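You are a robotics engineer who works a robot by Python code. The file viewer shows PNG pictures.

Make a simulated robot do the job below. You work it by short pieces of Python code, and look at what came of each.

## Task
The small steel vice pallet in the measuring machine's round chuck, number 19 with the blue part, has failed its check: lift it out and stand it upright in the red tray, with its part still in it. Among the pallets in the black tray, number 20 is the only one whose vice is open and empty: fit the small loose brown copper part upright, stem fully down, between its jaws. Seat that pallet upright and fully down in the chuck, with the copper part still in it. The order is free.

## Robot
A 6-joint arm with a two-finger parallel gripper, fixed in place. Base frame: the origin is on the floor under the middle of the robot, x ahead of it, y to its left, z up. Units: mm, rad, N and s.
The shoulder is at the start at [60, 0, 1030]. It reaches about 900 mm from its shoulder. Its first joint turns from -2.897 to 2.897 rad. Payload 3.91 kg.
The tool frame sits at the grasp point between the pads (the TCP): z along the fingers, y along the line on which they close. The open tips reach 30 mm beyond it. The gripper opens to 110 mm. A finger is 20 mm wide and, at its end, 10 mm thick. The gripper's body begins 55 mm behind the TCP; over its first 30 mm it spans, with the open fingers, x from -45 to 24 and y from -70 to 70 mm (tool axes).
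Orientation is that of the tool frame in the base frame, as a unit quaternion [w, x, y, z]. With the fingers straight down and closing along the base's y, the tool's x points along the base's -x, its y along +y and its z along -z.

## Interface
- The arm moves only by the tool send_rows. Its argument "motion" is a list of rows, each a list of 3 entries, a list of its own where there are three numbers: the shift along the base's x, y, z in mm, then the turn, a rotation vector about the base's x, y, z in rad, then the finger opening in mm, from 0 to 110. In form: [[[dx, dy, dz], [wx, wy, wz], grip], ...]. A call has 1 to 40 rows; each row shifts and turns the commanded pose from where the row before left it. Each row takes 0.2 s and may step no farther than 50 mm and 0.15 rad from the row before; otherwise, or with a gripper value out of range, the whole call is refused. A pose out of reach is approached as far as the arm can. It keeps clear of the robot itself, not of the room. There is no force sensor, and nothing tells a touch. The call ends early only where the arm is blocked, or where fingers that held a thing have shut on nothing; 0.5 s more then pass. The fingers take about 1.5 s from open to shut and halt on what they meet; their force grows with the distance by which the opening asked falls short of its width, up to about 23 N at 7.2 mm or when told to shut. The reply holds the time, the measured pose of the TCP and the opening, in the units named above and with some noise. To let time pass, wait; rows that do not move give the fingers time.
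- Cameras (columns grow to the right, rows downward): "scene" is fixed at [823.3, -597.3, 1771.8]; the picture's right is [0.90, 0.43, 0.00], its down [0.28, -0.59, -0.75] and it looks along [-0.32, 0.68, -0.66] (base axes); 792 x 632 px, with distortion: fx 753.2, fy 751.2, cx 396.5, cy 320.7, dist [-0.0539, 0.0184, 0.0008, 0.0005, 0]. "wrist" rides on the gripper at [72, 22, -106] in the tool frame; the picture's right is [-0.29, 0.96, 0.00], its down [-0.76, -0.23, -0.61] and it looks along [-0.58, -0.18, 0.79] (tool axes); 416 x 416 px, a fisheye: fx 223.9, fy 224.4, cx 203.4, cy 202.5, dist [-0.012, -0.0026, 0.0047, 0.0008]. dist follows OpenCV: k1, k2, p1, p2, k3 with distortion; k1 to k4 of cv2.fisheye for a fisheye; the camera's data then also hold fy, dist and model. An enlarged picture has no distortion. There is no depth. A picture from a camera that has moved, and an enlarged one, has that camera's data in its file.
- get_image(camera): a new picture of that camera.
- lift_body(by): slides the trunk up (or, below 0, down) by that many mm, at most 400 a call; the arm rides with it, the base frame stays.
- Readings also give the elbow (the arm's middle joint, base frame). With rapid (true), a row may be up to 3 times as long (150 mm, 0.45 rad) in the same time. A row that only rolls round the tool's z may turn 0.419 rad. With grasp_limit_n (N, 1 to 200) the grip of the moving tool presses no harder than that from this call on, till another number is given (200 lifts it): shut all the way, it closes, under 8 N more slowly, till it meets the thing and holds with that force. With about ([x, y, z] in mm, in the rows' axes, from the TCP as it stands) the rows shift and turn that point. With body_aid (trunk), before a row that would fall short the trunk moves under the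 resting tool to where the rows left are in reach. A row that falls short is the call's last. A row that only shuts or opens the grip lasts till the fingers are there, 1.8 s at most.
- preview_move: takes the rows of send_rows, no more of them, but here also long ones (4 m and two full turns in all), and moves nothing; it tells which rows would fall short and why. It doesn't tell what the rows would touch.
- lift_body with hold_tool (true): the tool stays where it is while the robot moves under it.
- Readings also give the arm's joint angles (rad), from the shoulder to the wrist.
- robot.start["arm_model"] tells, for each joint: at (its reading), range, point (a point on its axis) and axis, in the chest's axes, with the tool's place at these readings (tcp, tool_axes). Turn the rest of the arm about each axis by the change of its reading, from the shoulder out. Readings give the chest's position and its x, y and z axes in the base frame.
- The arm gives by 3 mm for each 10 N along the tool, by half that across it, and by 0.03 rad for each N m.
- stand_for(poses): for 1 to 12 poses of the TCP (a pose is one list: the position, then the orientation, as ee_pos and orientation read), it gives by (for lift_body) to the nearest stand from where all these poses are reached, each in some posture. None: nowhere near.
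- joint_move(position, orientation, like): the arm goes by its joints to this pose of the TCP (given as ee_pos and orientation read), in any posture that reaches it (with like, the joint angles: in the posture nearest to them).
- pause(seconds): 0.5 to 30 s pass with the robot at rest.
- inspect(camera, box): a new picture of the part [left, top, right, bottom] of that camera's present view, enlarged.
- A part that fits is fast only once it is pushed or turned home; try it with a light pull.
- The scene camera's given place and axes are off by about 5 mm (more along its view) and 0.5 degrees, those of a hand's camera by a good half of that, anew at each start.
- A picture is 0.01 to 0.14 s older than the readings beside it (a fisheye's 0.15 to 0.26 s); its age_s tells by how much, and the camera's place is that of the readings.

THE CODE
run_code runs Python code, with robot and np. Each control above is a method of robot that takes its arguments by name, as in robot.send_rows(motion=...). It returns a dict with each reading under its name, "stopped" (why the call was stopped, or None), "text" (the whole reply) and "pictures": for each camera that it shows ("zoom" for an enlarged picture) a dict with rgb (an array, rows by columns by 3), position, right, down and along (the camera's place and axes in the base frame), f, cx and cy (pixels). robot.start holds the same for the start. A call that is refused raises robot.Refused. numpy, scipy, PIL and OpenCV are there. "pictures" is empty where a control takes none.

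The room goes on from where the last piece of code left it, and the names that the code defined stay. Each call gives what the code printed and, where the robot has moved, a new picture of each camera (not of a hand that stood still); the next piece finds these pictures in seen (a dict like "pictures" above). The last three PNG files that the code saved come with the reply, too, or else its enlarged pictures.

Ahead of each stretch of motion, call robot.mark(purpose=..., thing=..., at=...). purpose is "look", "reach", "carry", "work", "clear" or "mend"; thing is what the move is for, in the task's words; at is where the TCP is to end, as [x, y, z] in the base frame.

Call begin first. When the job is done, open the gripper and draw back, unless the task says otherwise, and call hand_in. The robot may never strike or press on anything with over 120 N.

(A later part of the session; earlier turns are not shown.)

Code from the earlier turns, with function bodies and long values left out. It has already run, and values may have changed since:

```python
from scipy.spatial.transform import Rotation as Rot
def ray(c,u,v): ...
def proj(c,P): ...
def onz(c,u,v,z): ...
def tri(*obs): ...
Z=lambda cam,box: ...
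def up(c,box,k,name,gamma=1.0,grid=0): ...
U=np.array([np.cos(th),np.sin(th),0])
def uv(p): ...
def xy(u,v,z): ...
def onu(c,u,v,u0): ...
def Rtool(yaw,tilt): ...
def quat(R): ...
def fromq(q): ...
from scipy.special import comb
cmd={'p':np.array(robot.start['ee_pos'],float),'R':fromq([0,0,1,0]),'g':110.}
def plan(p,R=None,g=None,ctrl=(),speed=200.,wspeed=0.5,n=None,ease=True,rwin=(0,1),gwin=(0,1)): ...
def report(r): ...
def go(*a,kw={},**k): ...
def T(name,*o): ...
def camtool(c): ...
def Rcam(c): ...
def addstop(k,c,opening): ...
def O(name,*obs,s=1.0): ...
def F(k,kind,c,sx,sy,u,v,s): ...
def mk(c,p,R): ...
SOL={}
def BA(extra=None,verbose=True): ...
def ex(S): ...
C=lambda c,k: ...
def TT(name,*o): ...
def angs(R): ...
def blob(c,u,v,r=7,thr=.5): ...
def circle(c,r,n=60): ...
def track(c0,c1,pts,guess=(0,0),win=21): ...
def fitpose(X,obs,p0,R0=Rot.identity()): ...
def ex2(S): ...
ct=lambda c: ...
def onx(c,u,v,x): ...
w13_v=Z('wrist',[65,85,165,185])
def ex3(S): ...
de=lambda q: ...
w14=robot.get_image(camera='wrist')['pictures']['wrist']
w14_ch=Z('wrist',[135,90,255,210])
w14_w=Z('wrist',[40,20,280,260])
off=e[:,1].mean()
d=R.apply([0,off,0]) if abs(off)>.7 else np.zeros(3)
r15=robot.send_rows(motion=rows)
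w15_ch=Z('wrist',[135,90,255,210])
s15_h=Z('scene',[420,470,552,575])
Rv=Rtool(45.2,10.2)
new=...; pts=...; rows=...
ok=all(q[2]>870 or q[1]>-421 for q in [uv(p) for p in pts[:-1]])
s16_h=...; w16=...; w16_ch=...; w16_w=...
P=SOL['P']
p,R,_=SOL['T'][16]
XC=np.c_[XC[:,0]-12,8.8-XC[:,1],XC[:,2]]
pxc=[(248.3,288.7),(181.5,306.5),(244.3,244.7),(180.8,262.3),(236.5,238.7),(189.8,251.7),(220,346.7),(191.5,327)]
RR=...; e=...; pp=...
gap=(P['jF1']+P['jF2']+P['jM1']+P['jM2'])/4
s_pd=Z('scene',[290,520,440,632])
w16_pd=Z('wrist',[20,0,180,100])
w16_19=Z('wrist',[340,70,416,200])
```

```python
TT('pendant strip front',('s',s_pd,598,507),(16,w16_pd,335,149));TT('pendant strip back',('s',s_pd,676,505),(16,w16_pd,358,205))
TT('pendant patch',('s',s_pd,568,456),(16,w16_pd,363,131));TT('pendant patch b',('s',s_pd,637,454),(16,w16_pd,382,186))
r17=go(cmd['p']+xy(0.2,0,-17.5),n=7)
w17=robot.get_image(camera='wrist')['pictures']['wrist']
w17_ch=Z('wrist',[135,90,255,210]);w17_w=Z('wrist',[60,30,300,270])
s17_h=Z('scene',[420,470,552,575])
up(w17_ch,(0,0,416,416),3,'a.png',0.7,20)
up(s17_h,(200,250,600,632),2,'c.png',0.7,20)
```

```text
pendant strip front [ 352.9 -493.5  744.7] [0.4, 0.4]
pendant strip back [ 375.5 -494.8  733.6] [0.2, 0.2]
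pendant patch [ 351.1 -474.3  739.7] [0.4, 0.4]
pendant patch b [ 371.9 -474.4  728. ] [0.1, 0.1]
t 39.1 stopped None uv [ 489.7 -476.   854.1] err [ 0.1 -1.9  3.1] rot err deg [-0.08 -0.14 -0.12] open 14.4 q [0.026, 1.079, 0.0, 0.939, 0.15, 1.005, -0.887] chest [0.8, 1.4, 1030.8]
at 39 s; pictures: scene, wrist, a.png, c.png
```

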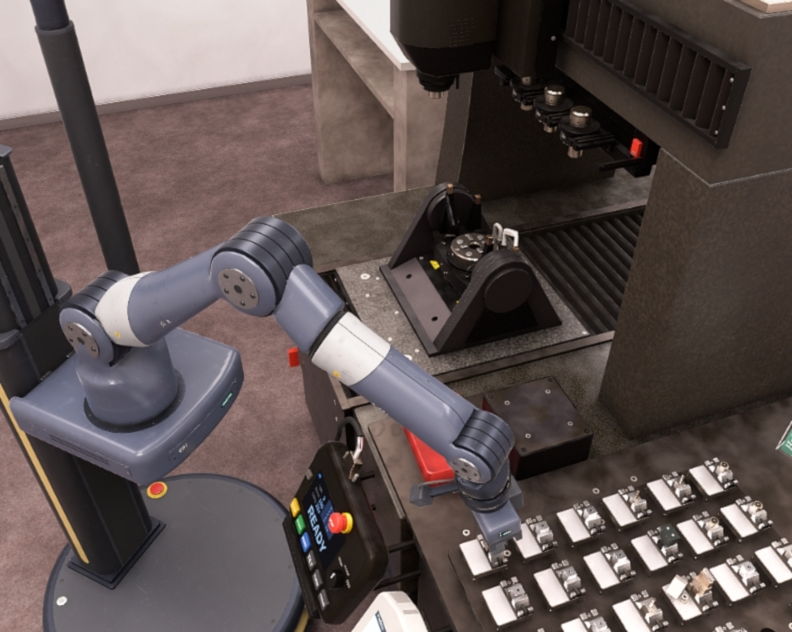

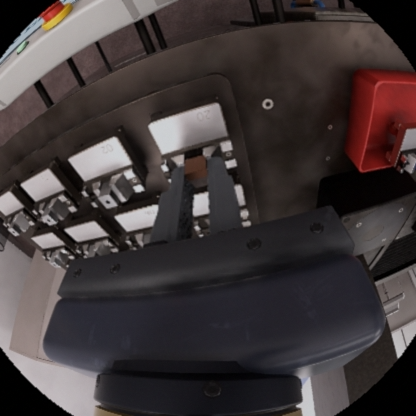

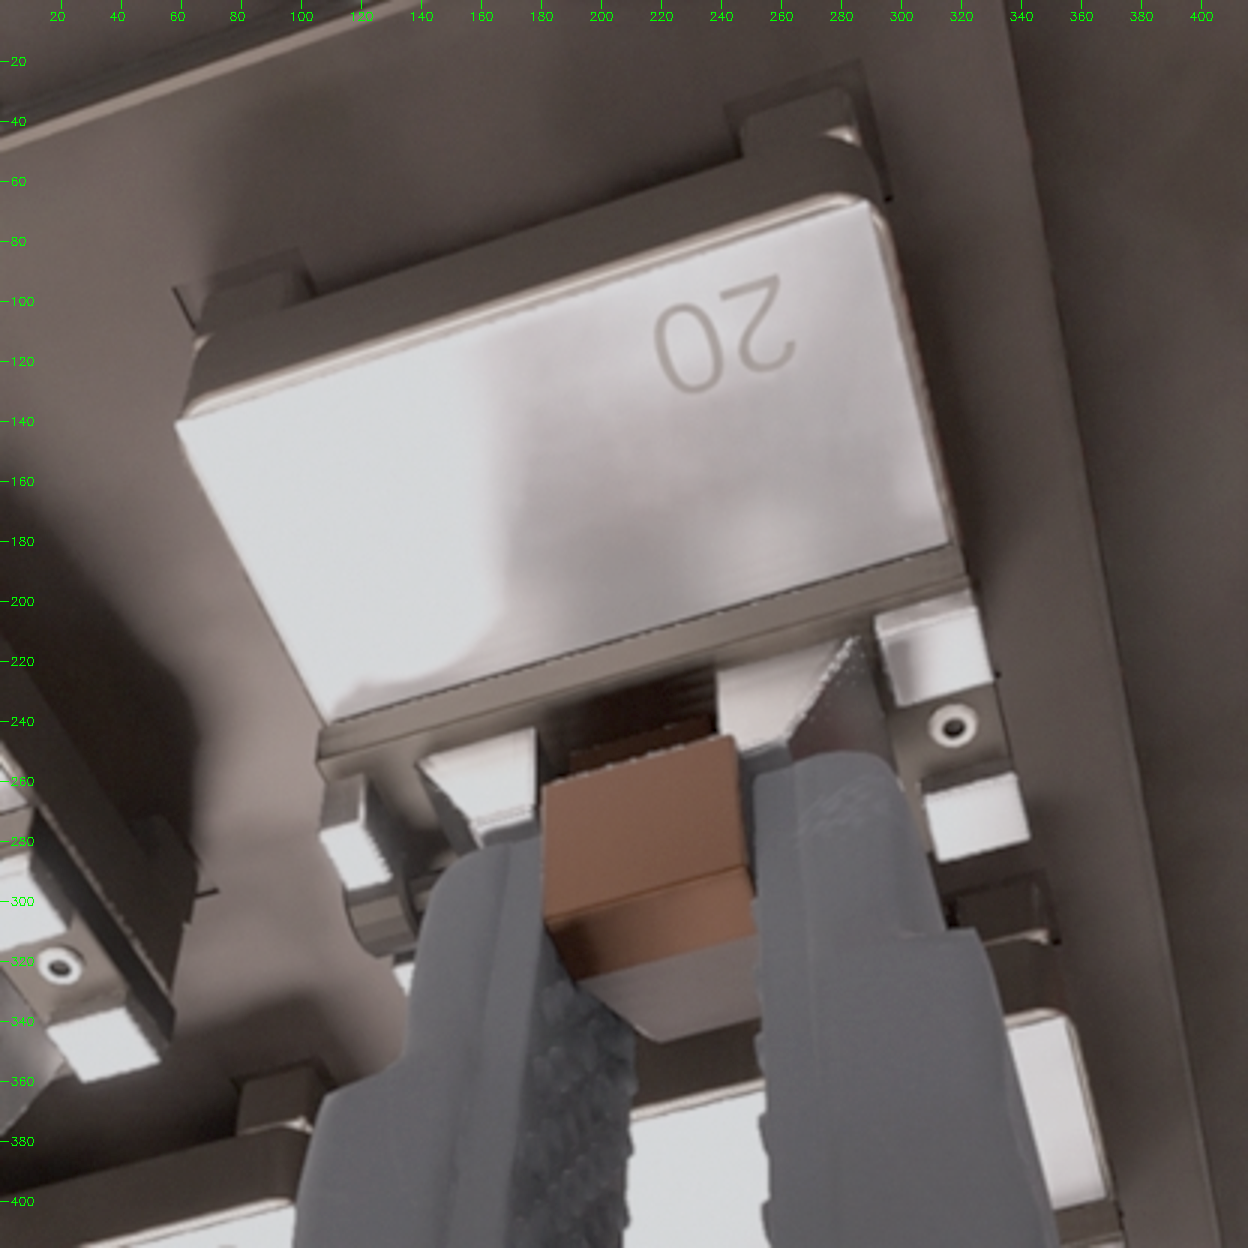

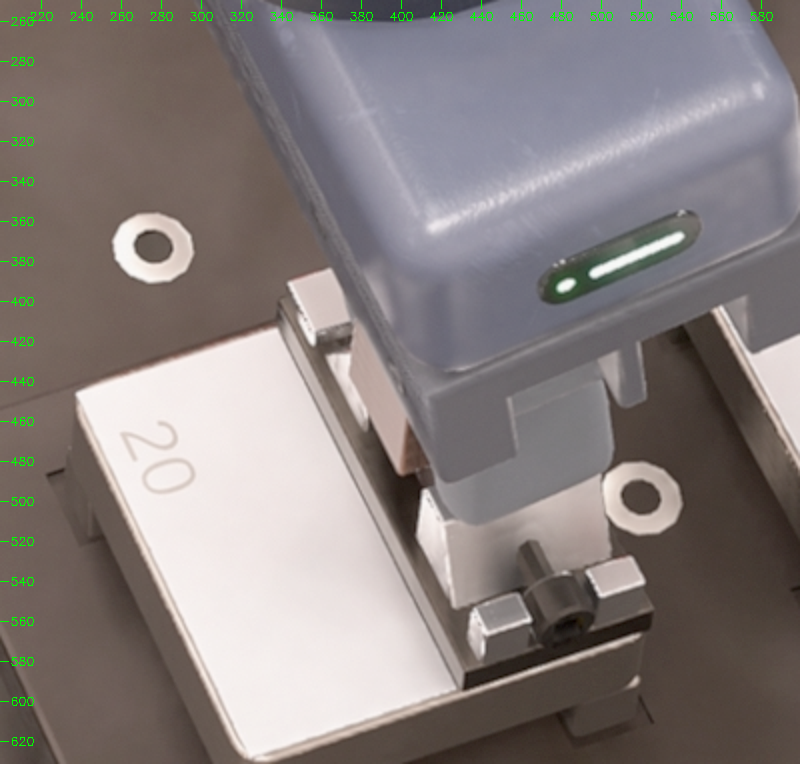

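```python
addstop(17,w17,14.4)
O('vring20',(17,w17_ch,317.7,241.3),s=.7);O('vring02',(17,w17_ch,20.2,321.6),s=.7)
O('tPf',(17,w17_ch,316.3,180.5));O('tPn',(17,w17_ch,289,66.5));O('tMf',(17,w17_ch,109,240.7));O('tMn',(17,w17_ch,58.3,141))
O('jM1',(17,w17_ch,178,269))
O('bM',(17,w17_ch,106.5,253.5),(16,w16_ch,111,215),(13,w13_v,86,116),('s',s16_h,431.5,586))
O('bP',(17,w17_ch,323,192),(16,w16_ch,313.5,155),('s',s16_h,338.5,399))
O('jMb',(17,w17_ch,178.5,242.3),(16,w16_ch,178.7,204),(13,w13_v,202,168))
BA(ex3,verbose=False)
u,v=proj(C(w17_w,17),SOL['P']['tring'])[0];q=blob(w17_w,u,v,13);print(u,v,q);O('tring',(17,w17_w,*q),s=.6)
BA(ex3,verbose=False);P=SOL['P'];p,R,_=SOL['T'][17];print(uv(p),angs(R),uv(SOL['T'][16][0]))
for n in('jF1','jF2','jM1','jM2','bM','bP','jMb','tPf','tMf','tPn','tMn','bring'):print(n,uv(P[n]))
pp,RR,e=fitpose(XC,[(C(w17_ch,17),range(8),pxc),(C(s17_h,'s'),[2,3],[(374,432),(400,487.5)])],p+xy(4,-1.6,-45),Rot.from_euler('z',45,degrees=True))
print('stem',uv(pp),RR.as_euler('ZYX',degrees=True),np.abs(e).mean())
TT('screw face centre',('s',s16_h,484,561),(13,w13_v,76,196))
print([uv(onz(C(w13_v,13),65,200,z)) for z in (815,816,817)],uv(onz(C(w13_v,13),68,145,814.6)))
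```

```text
342.84573590617345 193.119979211854 (342.79688787695306, 192.70720331500075)
[ 489.7 -475.9  853.5] [45.08 10.34 -0.09] [ 490.4 -476.   869.4]
jF1 [ 485.2 -470.2  818.5]
jF2 [ 505.7 -470.2  818.9]
jM1 [ 484.9 -485.4  818.9]
jM2 [ 506.  -485.5  818.4]
bM [ 483.  -503.4  807.5]
bP [ 482.9 -449.7  807.9]
jMb [ 485.1 -485.5  808.5]
tPf [ 482.7 -450.4  803. ]
tMf [ 482.7 -502.8  803. ]
tPn [ 455.5 -450.5  803. ]
tMn [ 455.4 -502.4  803. ]
bring [ 521.7 -476.6  783.4]
stem [ 494.5 -477.8  808.3] [45.299  0.089 -0.185] 0.5247780593241927
screw face centre [ 495.5 -504.2  812.2] [0.2, 0.2]
[array([ 494.8, -504.7,  815. ]), array([ 494.1, -504.3,  816. ]), array([ 493.5, -503.8,  817. ])] [ 485.1 -503.5  814.6]
at 39 s; pictures: none, as the robot has not moved
```

```python
robot.mark(purpose='clear',thing='small loose brown copper part',at=[float(x) for x in cmd['p']+[0,0,1.2]])
rows=[[[0,0,1.2],[0,0,0],0.]]+[[[0,0,0],[0,0,0],g] for g in (12.5,16.,21.,30.)]
r18=robot.send_rows(motion=rows);cmd['p']=cmd['p']+[0,0,1.2];cmd['g']=30.;report(r18)
w18=robot.get_image(camera='wrist')['pictures']['wrist']
w18_ch=Z('wrist',[135,90,255,210])
up(w18_ch,(0,0,416,416),3,'a.png',0.7,20)
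```

```text
t 40.6 stopped None uv [ 488.9 -475.9  852. ] err [-0.6 -2.4 -0.2] rot err deg [-0.23 -0.33 -0.24] open 30.4 q [0.026, 1.079, 0.0, 0.942, 0.152, 0.998, -0.888] chest [1.1, 1.4, 1030.7]
at 41 s; pictures: scene, wrist, a.png
```

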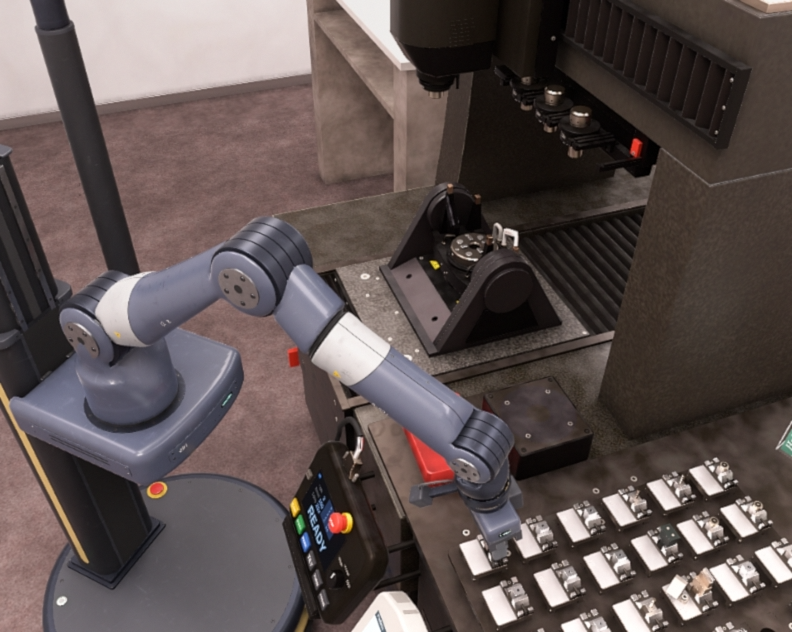

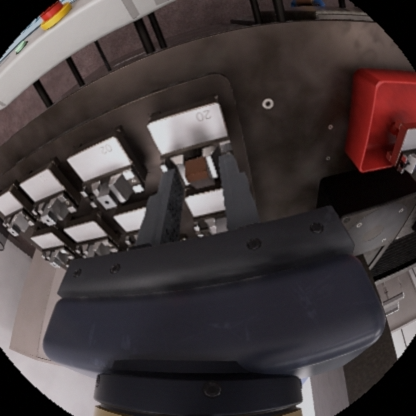

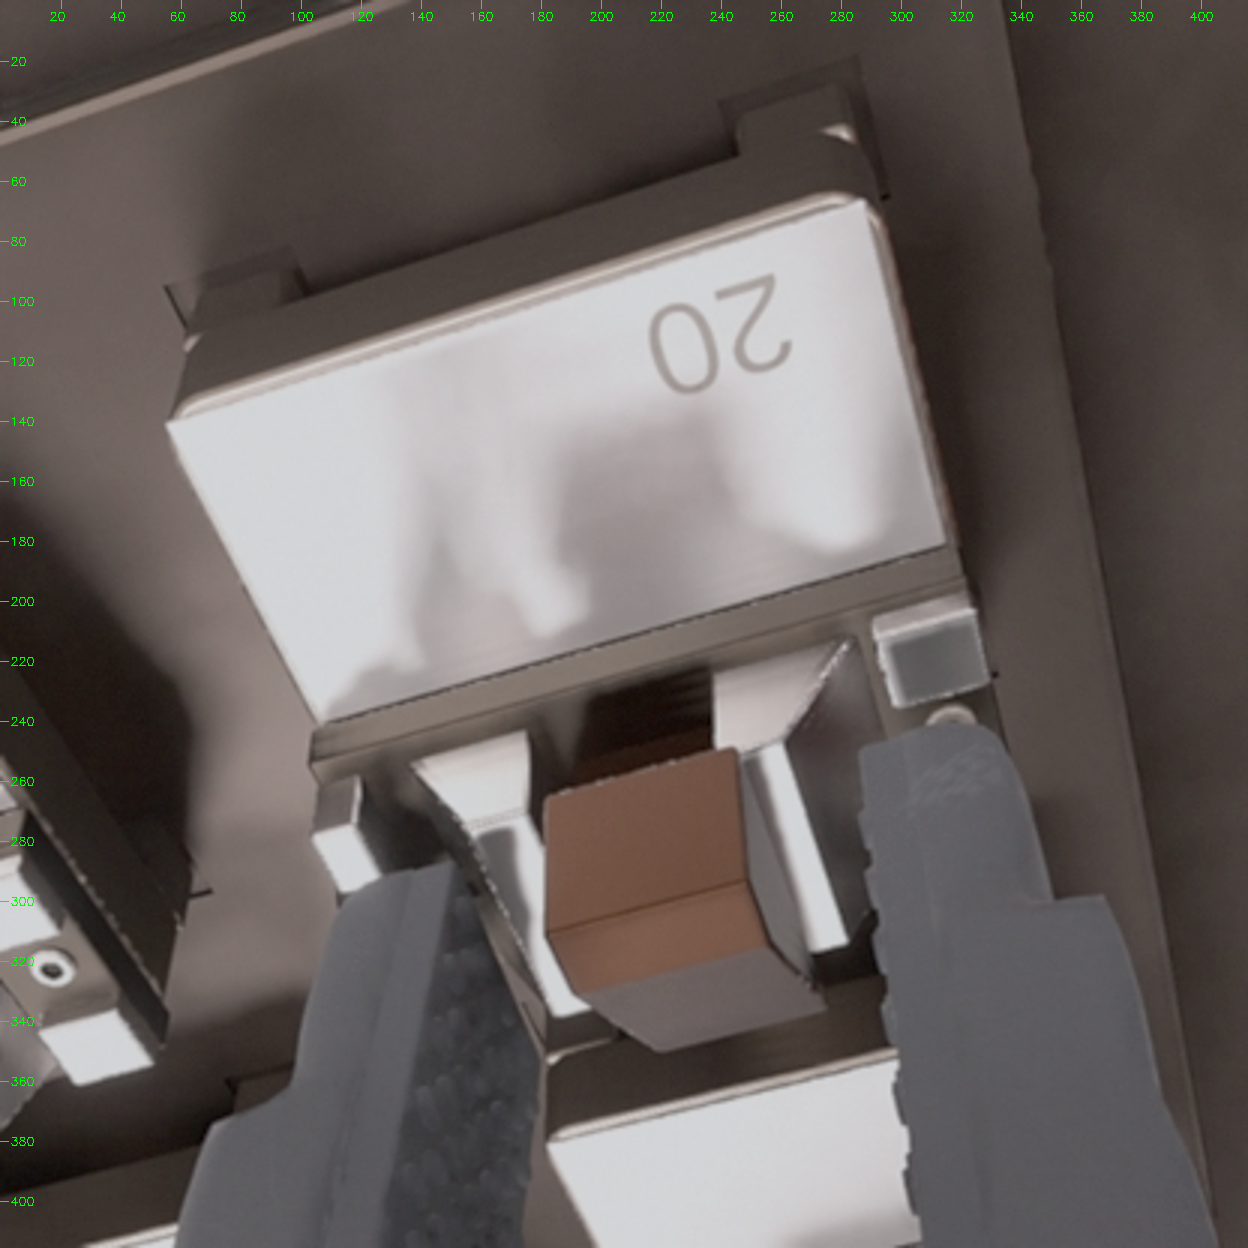

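```python
Rq=Rtool(45.15,18.0)
new=xy(477.6,-475.2,819.3);D=new-cmd['p'];rv=(Rq*cmd['R'].inv()).as_rotvec()
fh=np.diff([0,.08,.25,.47,.68,.85,.95,1,1,1,1]);fz=np.diff([0,0,0,.01,.05,.16,.36,.6,.8,.94,1])
rows=[[[float(D[0]*a),float(D[1]*a),float(D[2]*b)],[float(x) for x in rv*a],65.] for a,b in zip(fh,fz)]
robot.mark(purpose='reach',thing='vice pallet 20 with the copper part',at=[float(x) for x in xy(476.8,-476.5,820)])
r19=robot.send_rows(motion=rows);cmd.update(p=new,R=Rq,g=65.);report(r19)
w19=robot.get_image(camera='wrist')['pictures']['wrist']
w19_ch=Z('wrist',[125,90,285,250]);w19_w=Z('wrist',[60,30,300,270])
s19_h=Z('scene',[420,480,552,585])
up(w19_ch,(0,0,416,416),3,'a.png',0.7,20)
up(s19_h,(180,200,600,632),2,'c.png',0.7,20)
```

```text
t 42.9 stopped None uv [ 477.9 -476.5  820.7] err [ 1.2 -0.7  1.4] rot err deg [-0.32  0.18 -0.08] open 65.3 q [0.075, 1.08, 0.0, 1.072, 0.321, 0.806, -1.065] chest [1.1, 1.4, 1030.7]
at 43 s; pictures: scene, wrist, a.png, c.png
```

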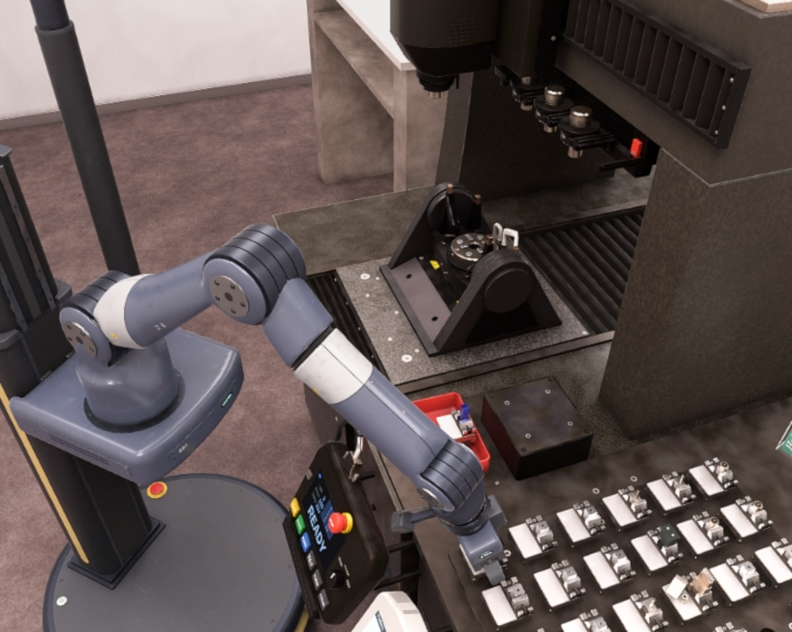

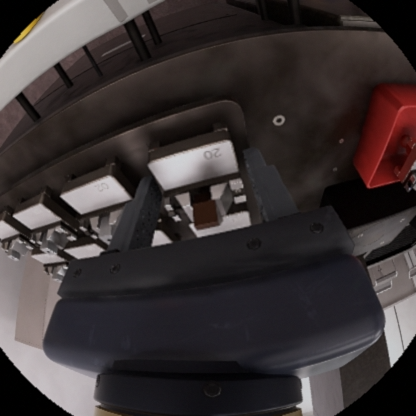

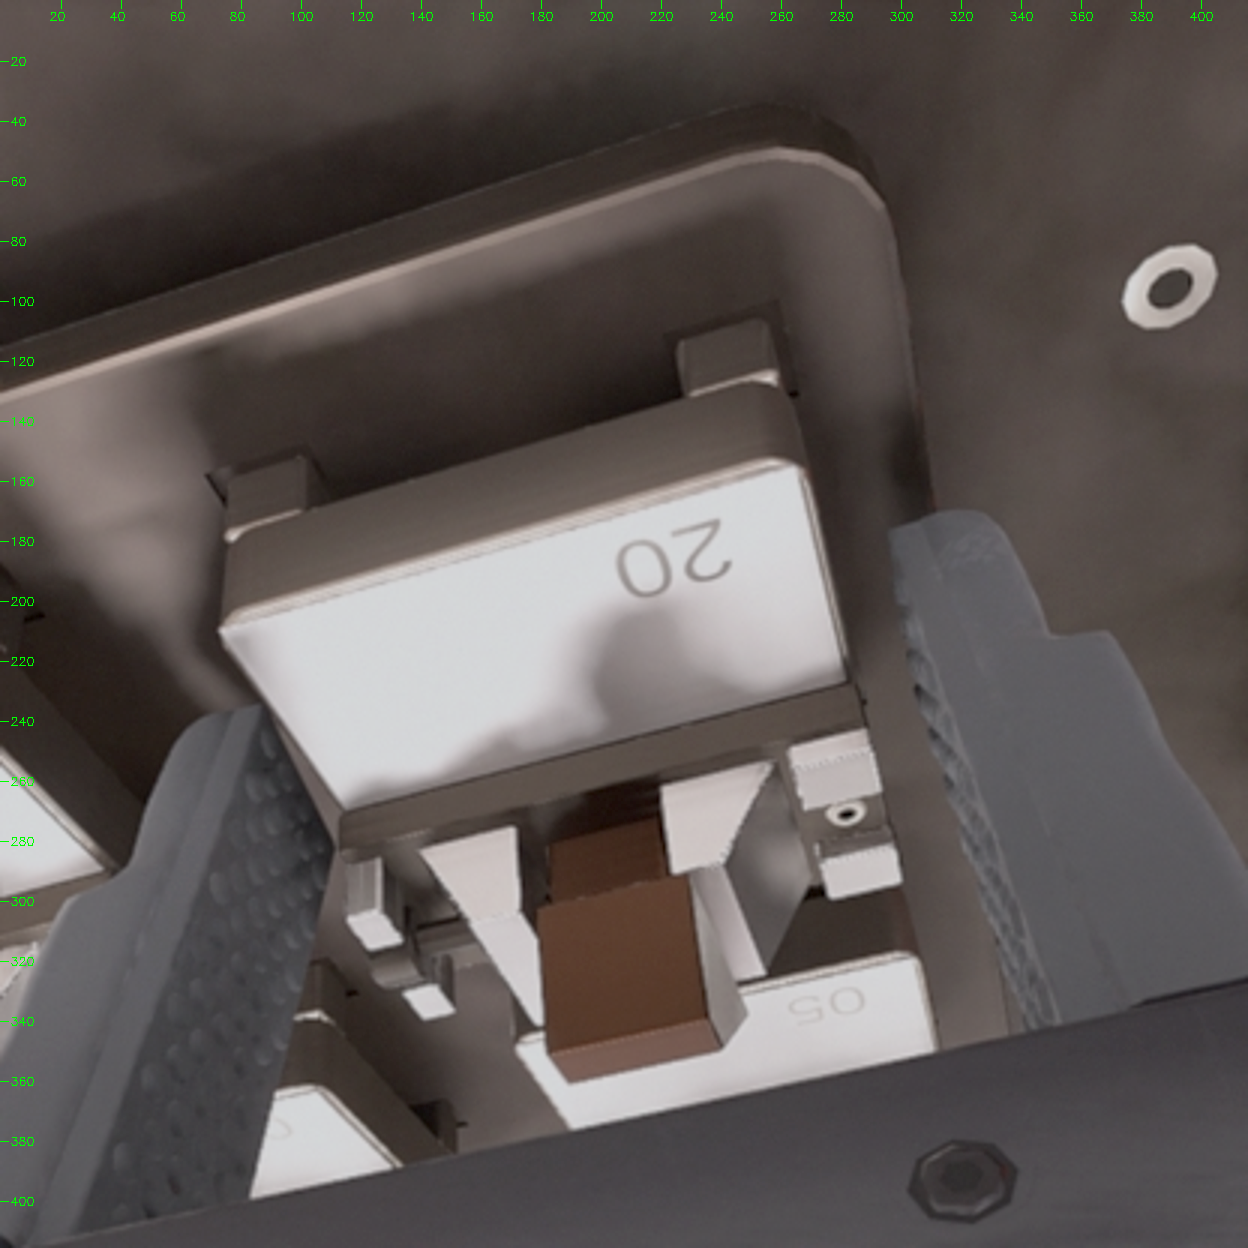

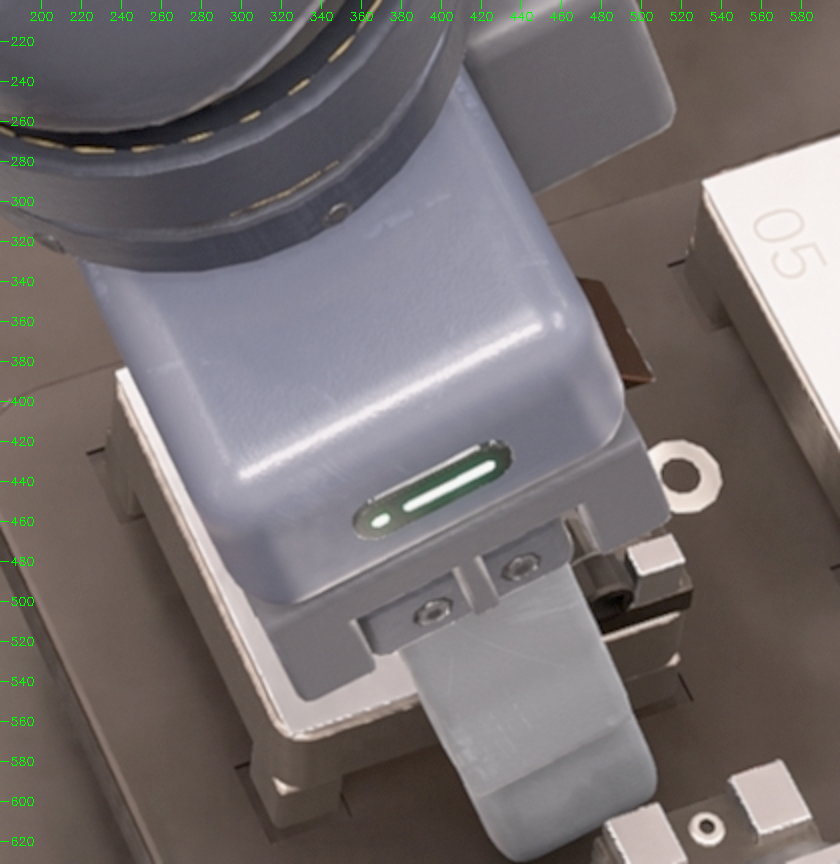

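```python
addstop(19,w19,65.3)
O('vring20',(19,w19_ch,282,270.3),s=.7);O('tring',(19,w19_ch,390,95.6),s=.7)
O('tPf',(19,w19_ch,281,227));O('tPn',(19,w19_ch,265.5,155.3));O('tMf',(19,w19_ch,114,270));O('tMn',(19,w19_ch,73,210))
O('jM1',(19,w19_ch,173.5,302));O('jF1',(19,w19_ch,223.5,291.5));O('jMb',(19,w19_ch,172.3,275.3));O('bM',(19,w19_ch,112.5,285))
BA(ex3,verbose=False)
for n,r_ in (('vring02',6),('sring',5)):
    u,v=proj(C(w19_w,19),SOL['P'][n])[0]
    if 12<u<404 and 12<v<404:
        q=blob(w19_w,u,v,r_);print(n,u,v,q)
        if np.hypot(q[0]-u,q[1]-v)<1:O(n,(19,w19_w,*q),s=.7)
BA(ex3,verbose=False);P=SOL['P'];p,R,_=SOL['T'][19];print(uv(p),angs(R))
c20=(P['tPf']+P['tMf'])/2-.3*U;rel=uv(c20-p);print('pallet - tcp',uv(c20),rel)
d=xy(rel[0]-5.5,rel[1]+.2,rel[2]+17.0);print('trim',uv(d))
assert np.linalg.norm(d)<3
rows=[[[float(x) for x in d],[0,0,0],65.]]+[[[0,0,0],[0,0,0],g] for g in(61.5,58.,54.5,51.,0.)]
r20=robot.send_rows(motion=rows);cmd['p']=cmd['p']+d;cmd['g']=0;report(r20)
w20=robot.get_image(camera='wrist')['pictures']['wrist']
w20_ch=Z('wrist',[125,90,285,250])
s20_h=Z('scene',[420,480,552,585])
up(w20_ch,(0,0,416,416),3,'a.png',0.7,20)
up(s20_h,(180,200,600,632),2,'c.png',0.7,20)
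```

```text
vring02 180.7482750330179 332.65360996997094 (172.4369254501952, 326.01023957939805)
[ 477.8 -476.3  821.6] [44.86 17.79 -0.23]
pallet - tcp [ 482.4 -476.6  803.1] [  4.7  -0.3 -18.5]
trim [-0.8 -0.1 -1.5]
t 44.8 stopped None uv [ 477.3 -476.7  818.7] err [ 1.4 -0.7  0.9] rot err deg [-0.13  0.   -0.03] open 53.7 q [0.077, 1.086, 0.0, 1.073, 0.328, 0.803, -1.072] chest [1.1, 1.4, 1030.7]
at 45 s; pictures: scene, wrist, a.png, c.png
```

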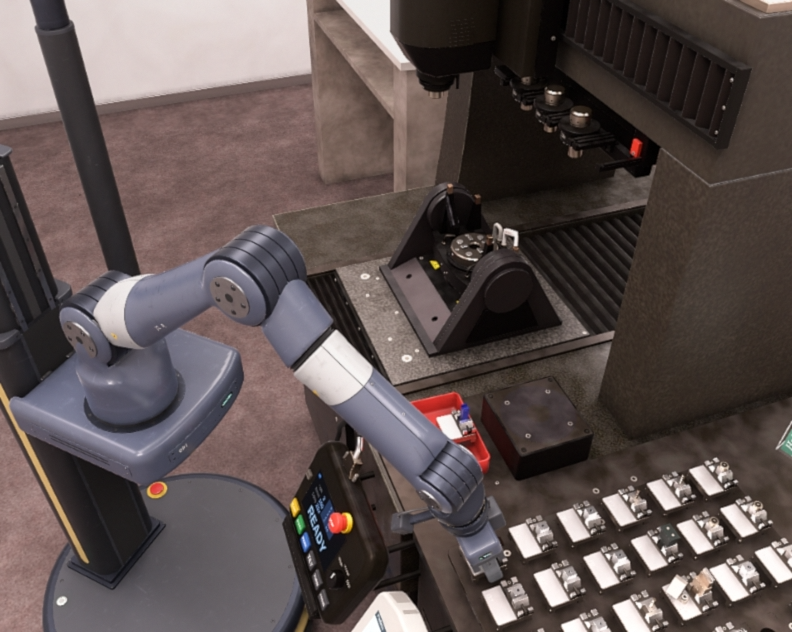

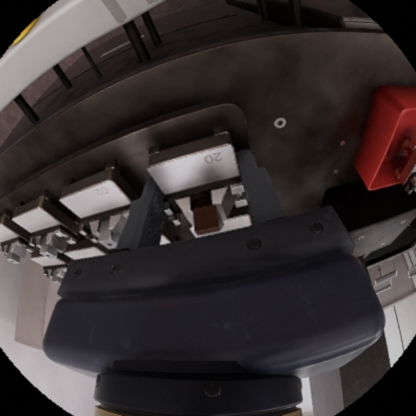

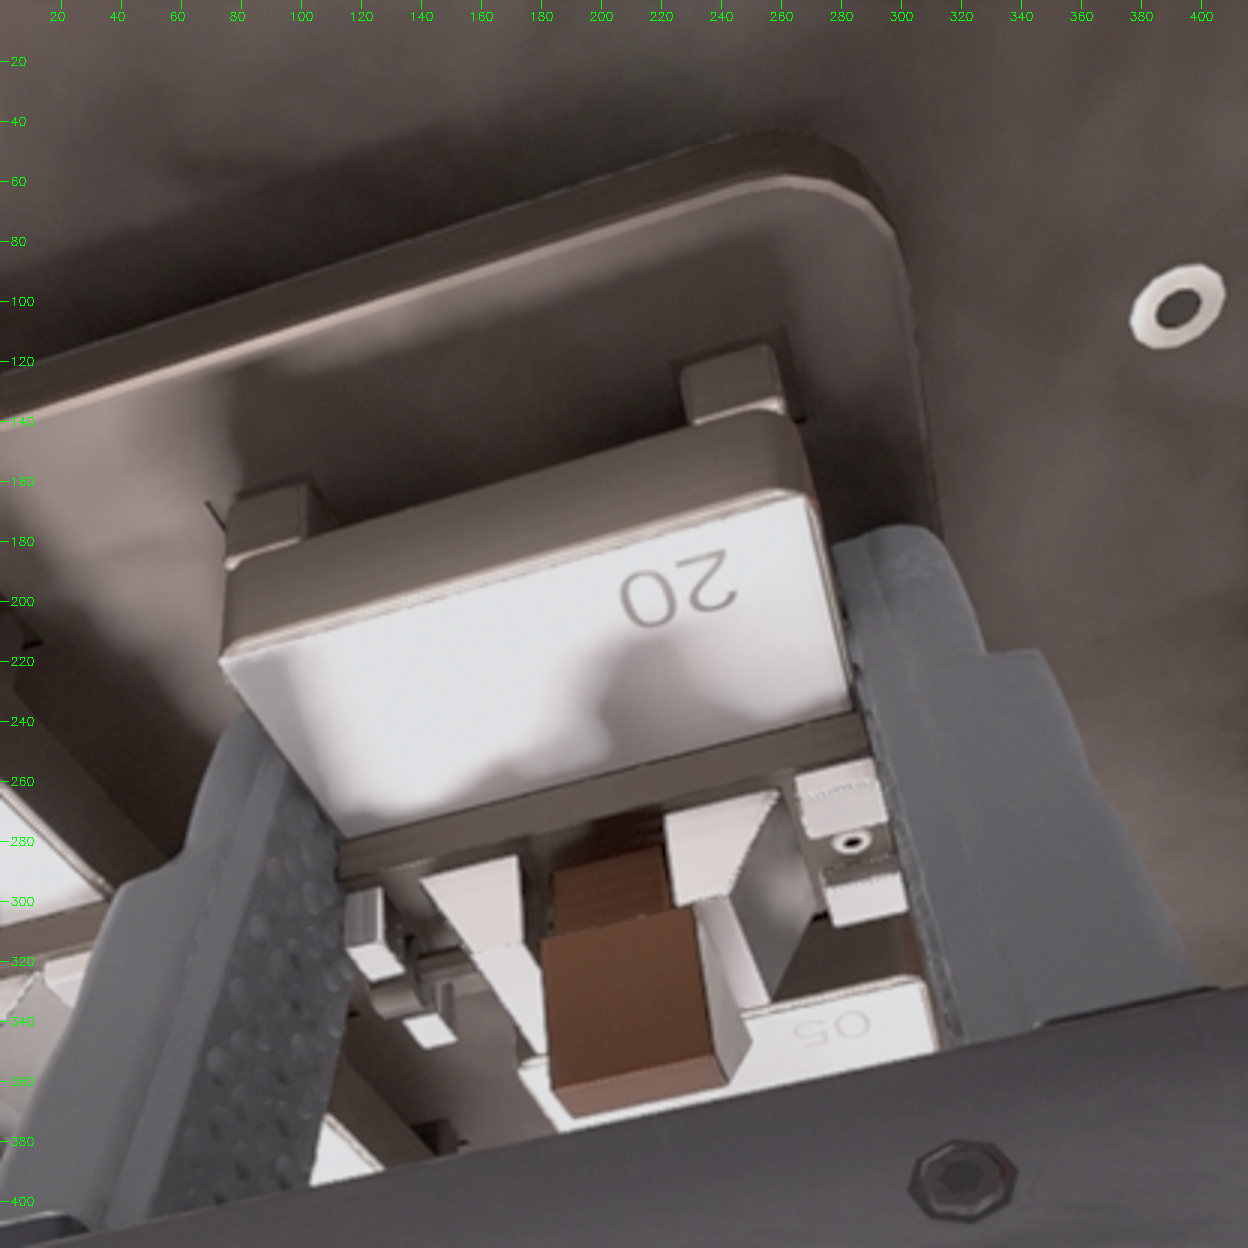

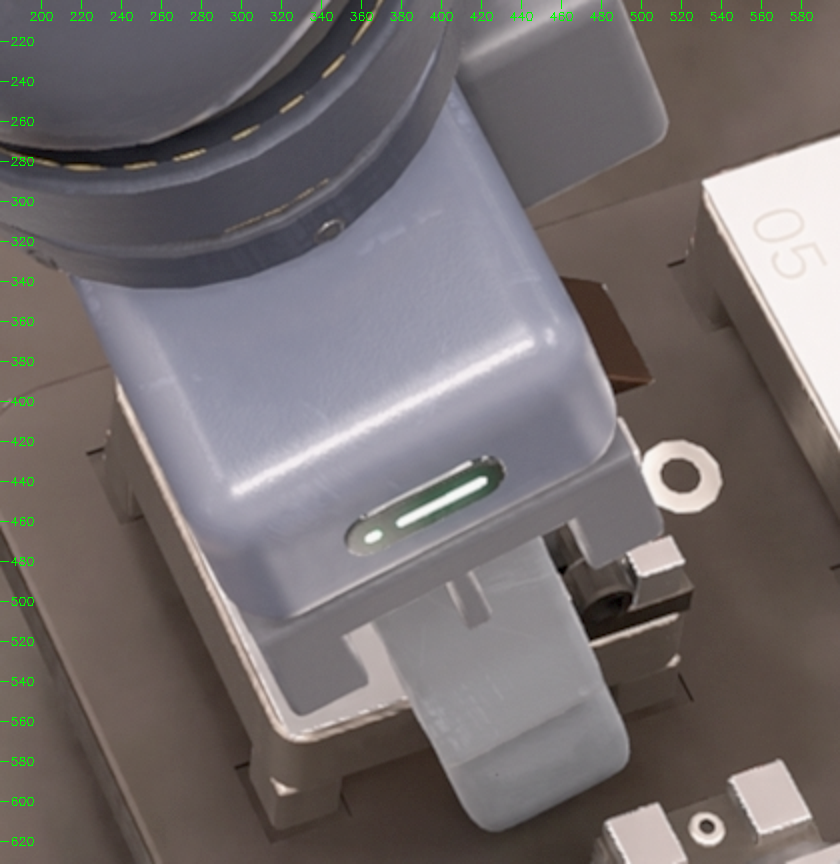

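```python
robot.mark(purpose='carry',thing='vice pallet 20 with the copper part',at=[float(x) for x in cmd['p']+[0,0,45]])
r21=go(cmd['p']+[0,0,45],n=9)
w21=robot.get_image(camera='wrist')['pictures']['wrist']
w21_ch=Z('wrist',[125,90,285,250])
s21_h=Z('scene',[420,480,552,585])
pts=[(284,280),(267,166),(225,301),(216,199),(236,193),(76,188),(182,313),(237,352)]
print('in hand',(track(w20_ch,w21_ch,pts,win=15)-pts).round(1).T)
up(w21_ch,(0,0,416,416),3,'a.png',0.7,20)
up(s21_h,(180,130,600,632),2,'c.png',0.7,20)
```

```text
t 47.1 stopped None uv [ 476.7 -477.6  862.7] err [ 1.6 -1.7 -0.1] rot err deg [-0.22  0.23 -0.06] open 53.7 q [0.077, 1.009, 0.0, 1.073, 0.305, 0.876, -1.038] chest [1.3, 1.4, 1030.7]
in hand [[ -0.1   0.2   0.1  -0.1   0.  -29.1   0.3   1.3]
 [ -0.2   0.2  -0.2  -0.3  -0.1  14.3   0.7  -0.6]]
at 47 s; pictures: scene, wrist, a.png, c.png
```

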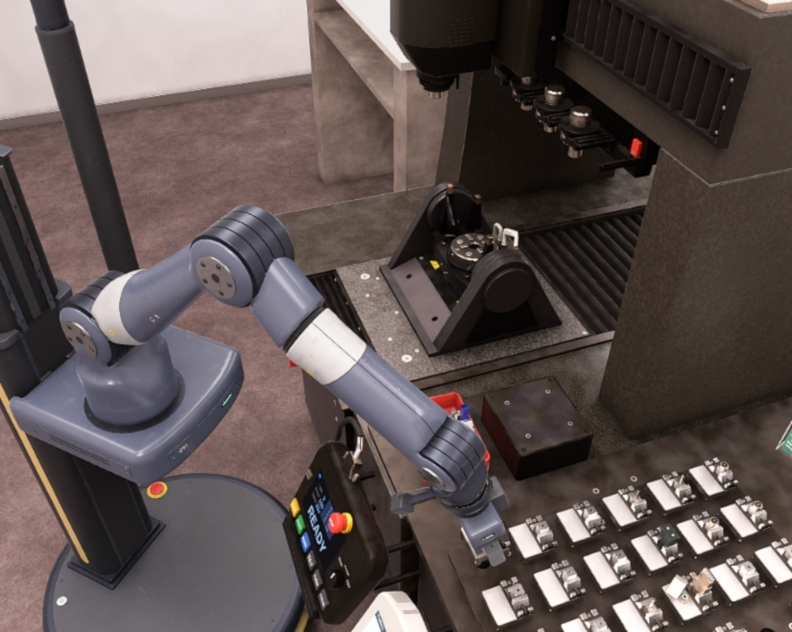

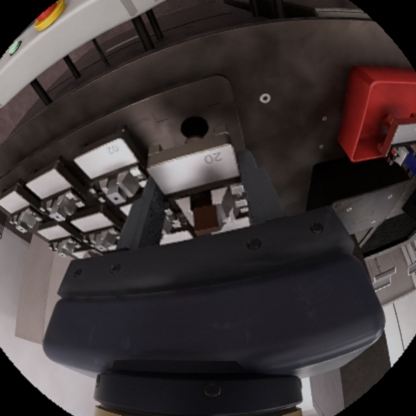

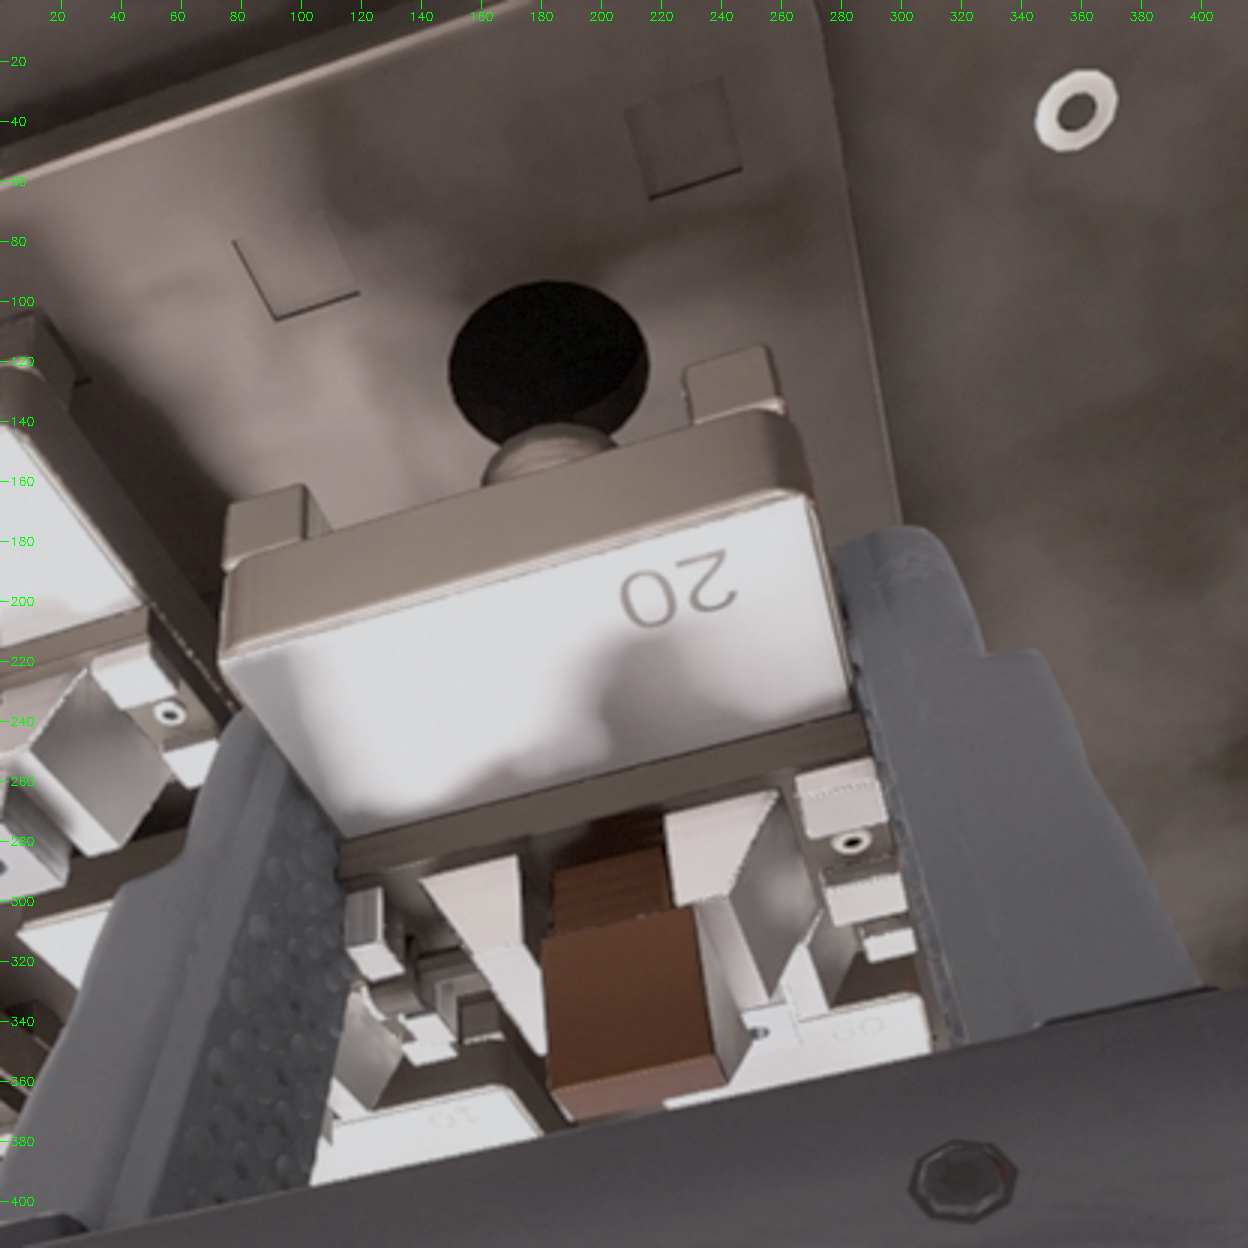

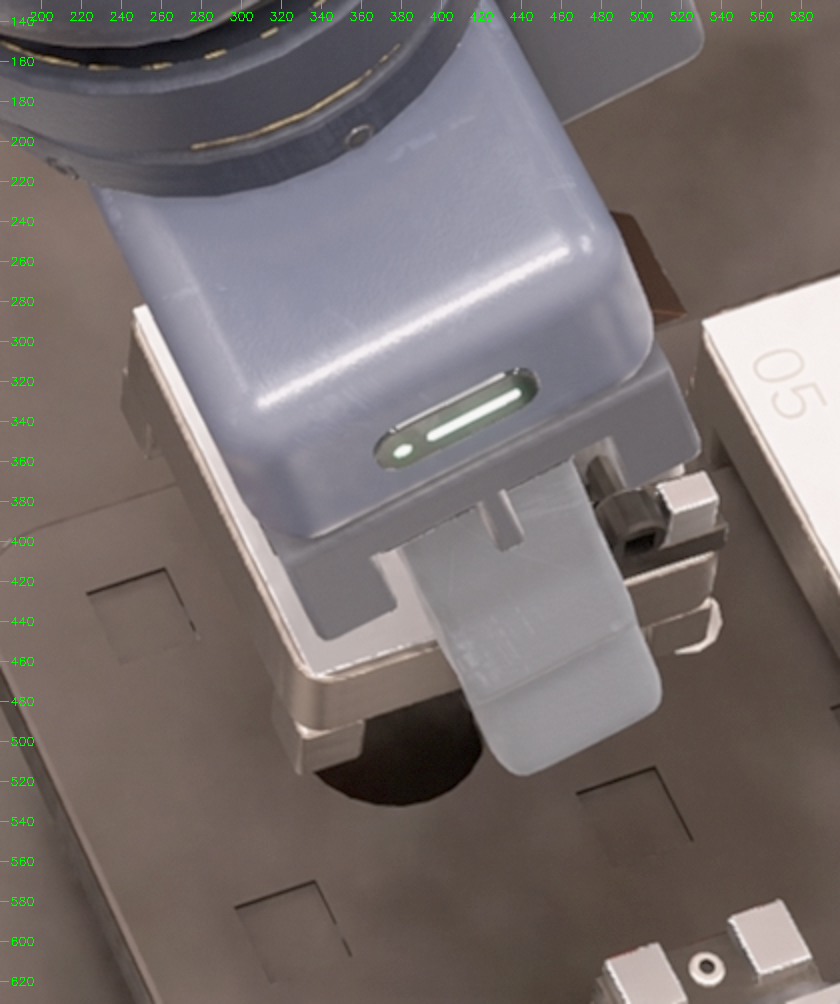

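```python
def plan2(p,R,ctrl,n,ramp=5):
    Pp=np.array([cmd['p'],*ctrl,p],float);m=len(Pp)-1
    t=np.linspace(0,1,800);B=sum(comb(m,i)*(t**i*(1-t)**(m-i))[:,None]*Pp[i] for i in range(m+1))
    s=np.r_[0,np.cumsum(np.linalg.norm(np.diff(B,axis=0),axis=1))]
    i=np.arange(n)+.5;w=np.sin(np.pi/2*np.minimum(1,np.minimum(i/ramp,(n-i)/(ramp+2))));fr=np.r_[0,np.cumsum(w)/w.sum()]
    Q=np.array([np.interp(fr*s[-1],s,B[:,k]) for k in range(3)]).T;rv=(R*cmd['R'].inv()).as_rotvec()
    return [[[float(x) for x in d],[float(x) for x in rv*f],float(cmd['g'])] for d,f in zip(np.diff(Q,axis=0),np.diff(fr))],{'p':np.array(p,float),'R':R},Q
Rs=Rot.from_rotvec(np.radians(0.15)*U)*Rtool(45.25,18.15)
rows,new,Q=plan2(xy(725,124.5,964),Rs,[xy(477,-470,1020),xy(490,-150,965),xy(500,150,975),xy(680,124,1005)],38)
print(np.array([uv(q) for q in Q]));print(max(np.linalg.norm(r[0]) for r in rows));print(robot.preview_move(motion=rows)['text'])
```

```text
[[ 476.8 -475.3  862.8]
 [ 476.8 -475.1  866.4]
 [ 476.9 -473.8  876.6]
 [ 477.1 -469.   891.9]
 [ 477.5 -458.5  909.1]
 [ 478.2 -442.3  924.5]
 [ 479.1 -422.9  936.3]
 [ 480.2 -402.1  945.3]
 [ 481.5 -380.4  952.2]
 [ 483.  -358.4  957.6]
 [ 484.6 -336.2  961.9]
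 [ 486.4 -313.8  965.3]
 [ 488.4 -291.3  968.1]
 [ 490.7 -268.8  970.4]
 [ 493.2 -246.3  972.2]
 [ 496.  -223.8  973.8]
 [ 499.1 -201.3  975. ]
 [ 502.6 -178.9  976.1]
 [ 506.5 -156.5  977. ]
 [ 510.8 -134.2  977.8]
 [ 515.6 -112.   978.5]
 [ 520.9  -89.9  979.1]
 [ 526.9  -67.9  979.7]
 [ 533.6  -46.2  980.2]
 [ 541.1  -24.8  980.8]
 [ 549.6   -3.7  981.3]
 [ 559.2   16.9  981.9]
 [ 570.1   36.8  982.5]
 [ 582.6   55.8  983. ]
 [ 596.8   73.5  983.5]
 [ 613.    89.4  983.9]
 [ 631.2  103.   983.9]
 [ 651.2  113.4  983.2]
 [ 671.5  120.2  981.5]
 [ 690.2  123.5  978.6]
 [ 705.7  124.6  974.5]
 [ 716.8  124.6  969.7]
 [ 723.1  124.5  965.6]
 [ 725.   124.5  964. ]]
22.7302941206463
every row is in reach
at 47 s; pictures: scene, wrist
```

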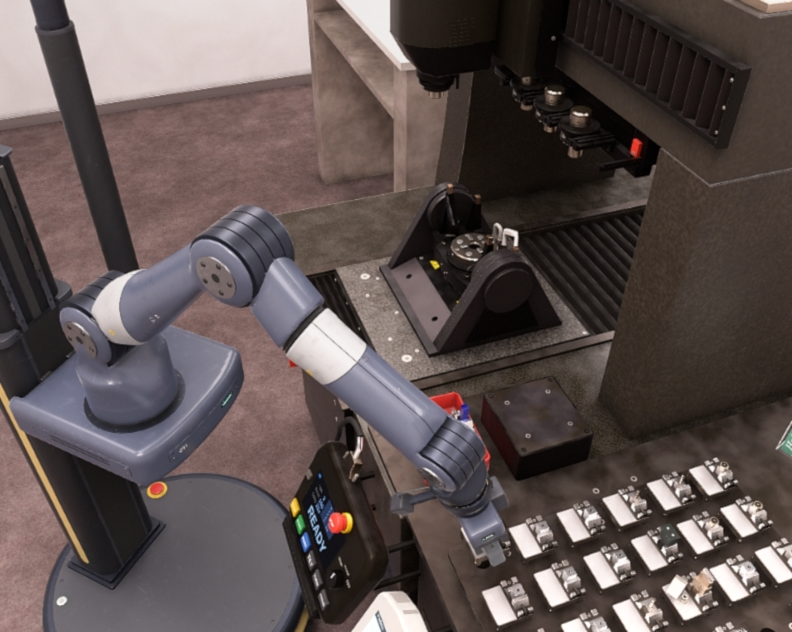

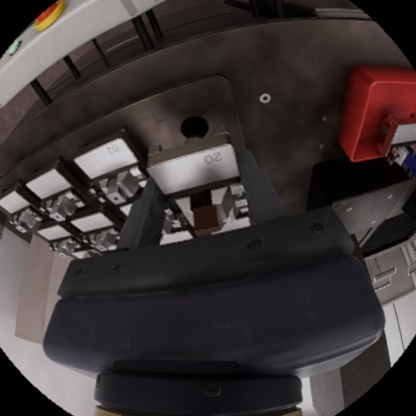

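```python
robot.mark(purpose='carry',thing='vice pallet 20 with the copper part',at=[float(x) for x in xy(725.2,125,923.6)])
r22=robot.send_rows(motion=rows);cmd.update(new);report(r22)
w22=robot.get_image(camera='wrist')['pictures']['wrist']
w22_ch=Z('wrist',[125,90,285,250]);w22_w=Z('wrist',[120,0,310,190])
s22_h=Z('scene',[410,180,542,285])
up(w22_ch,(0,0,416,416),3,'a.png',0.7,20)
up(s22_h,(150,100,600,550),2,'c.png',0.8,20)
```

```text
t 55.1 stopped None uv [725.6 122.8 964.6] err [ 1.6 -0.8  0.6] rot err deg [-0.17 -0.03 -0.37] open 53.7 q [-1.045, 1.086, 0.0, 0.592, -0.086, 1.157, 0.284] chest [-0.3, 1.9, 1029.6]
at 55 s; pictures: scene, wrist, a.png, c.png
```

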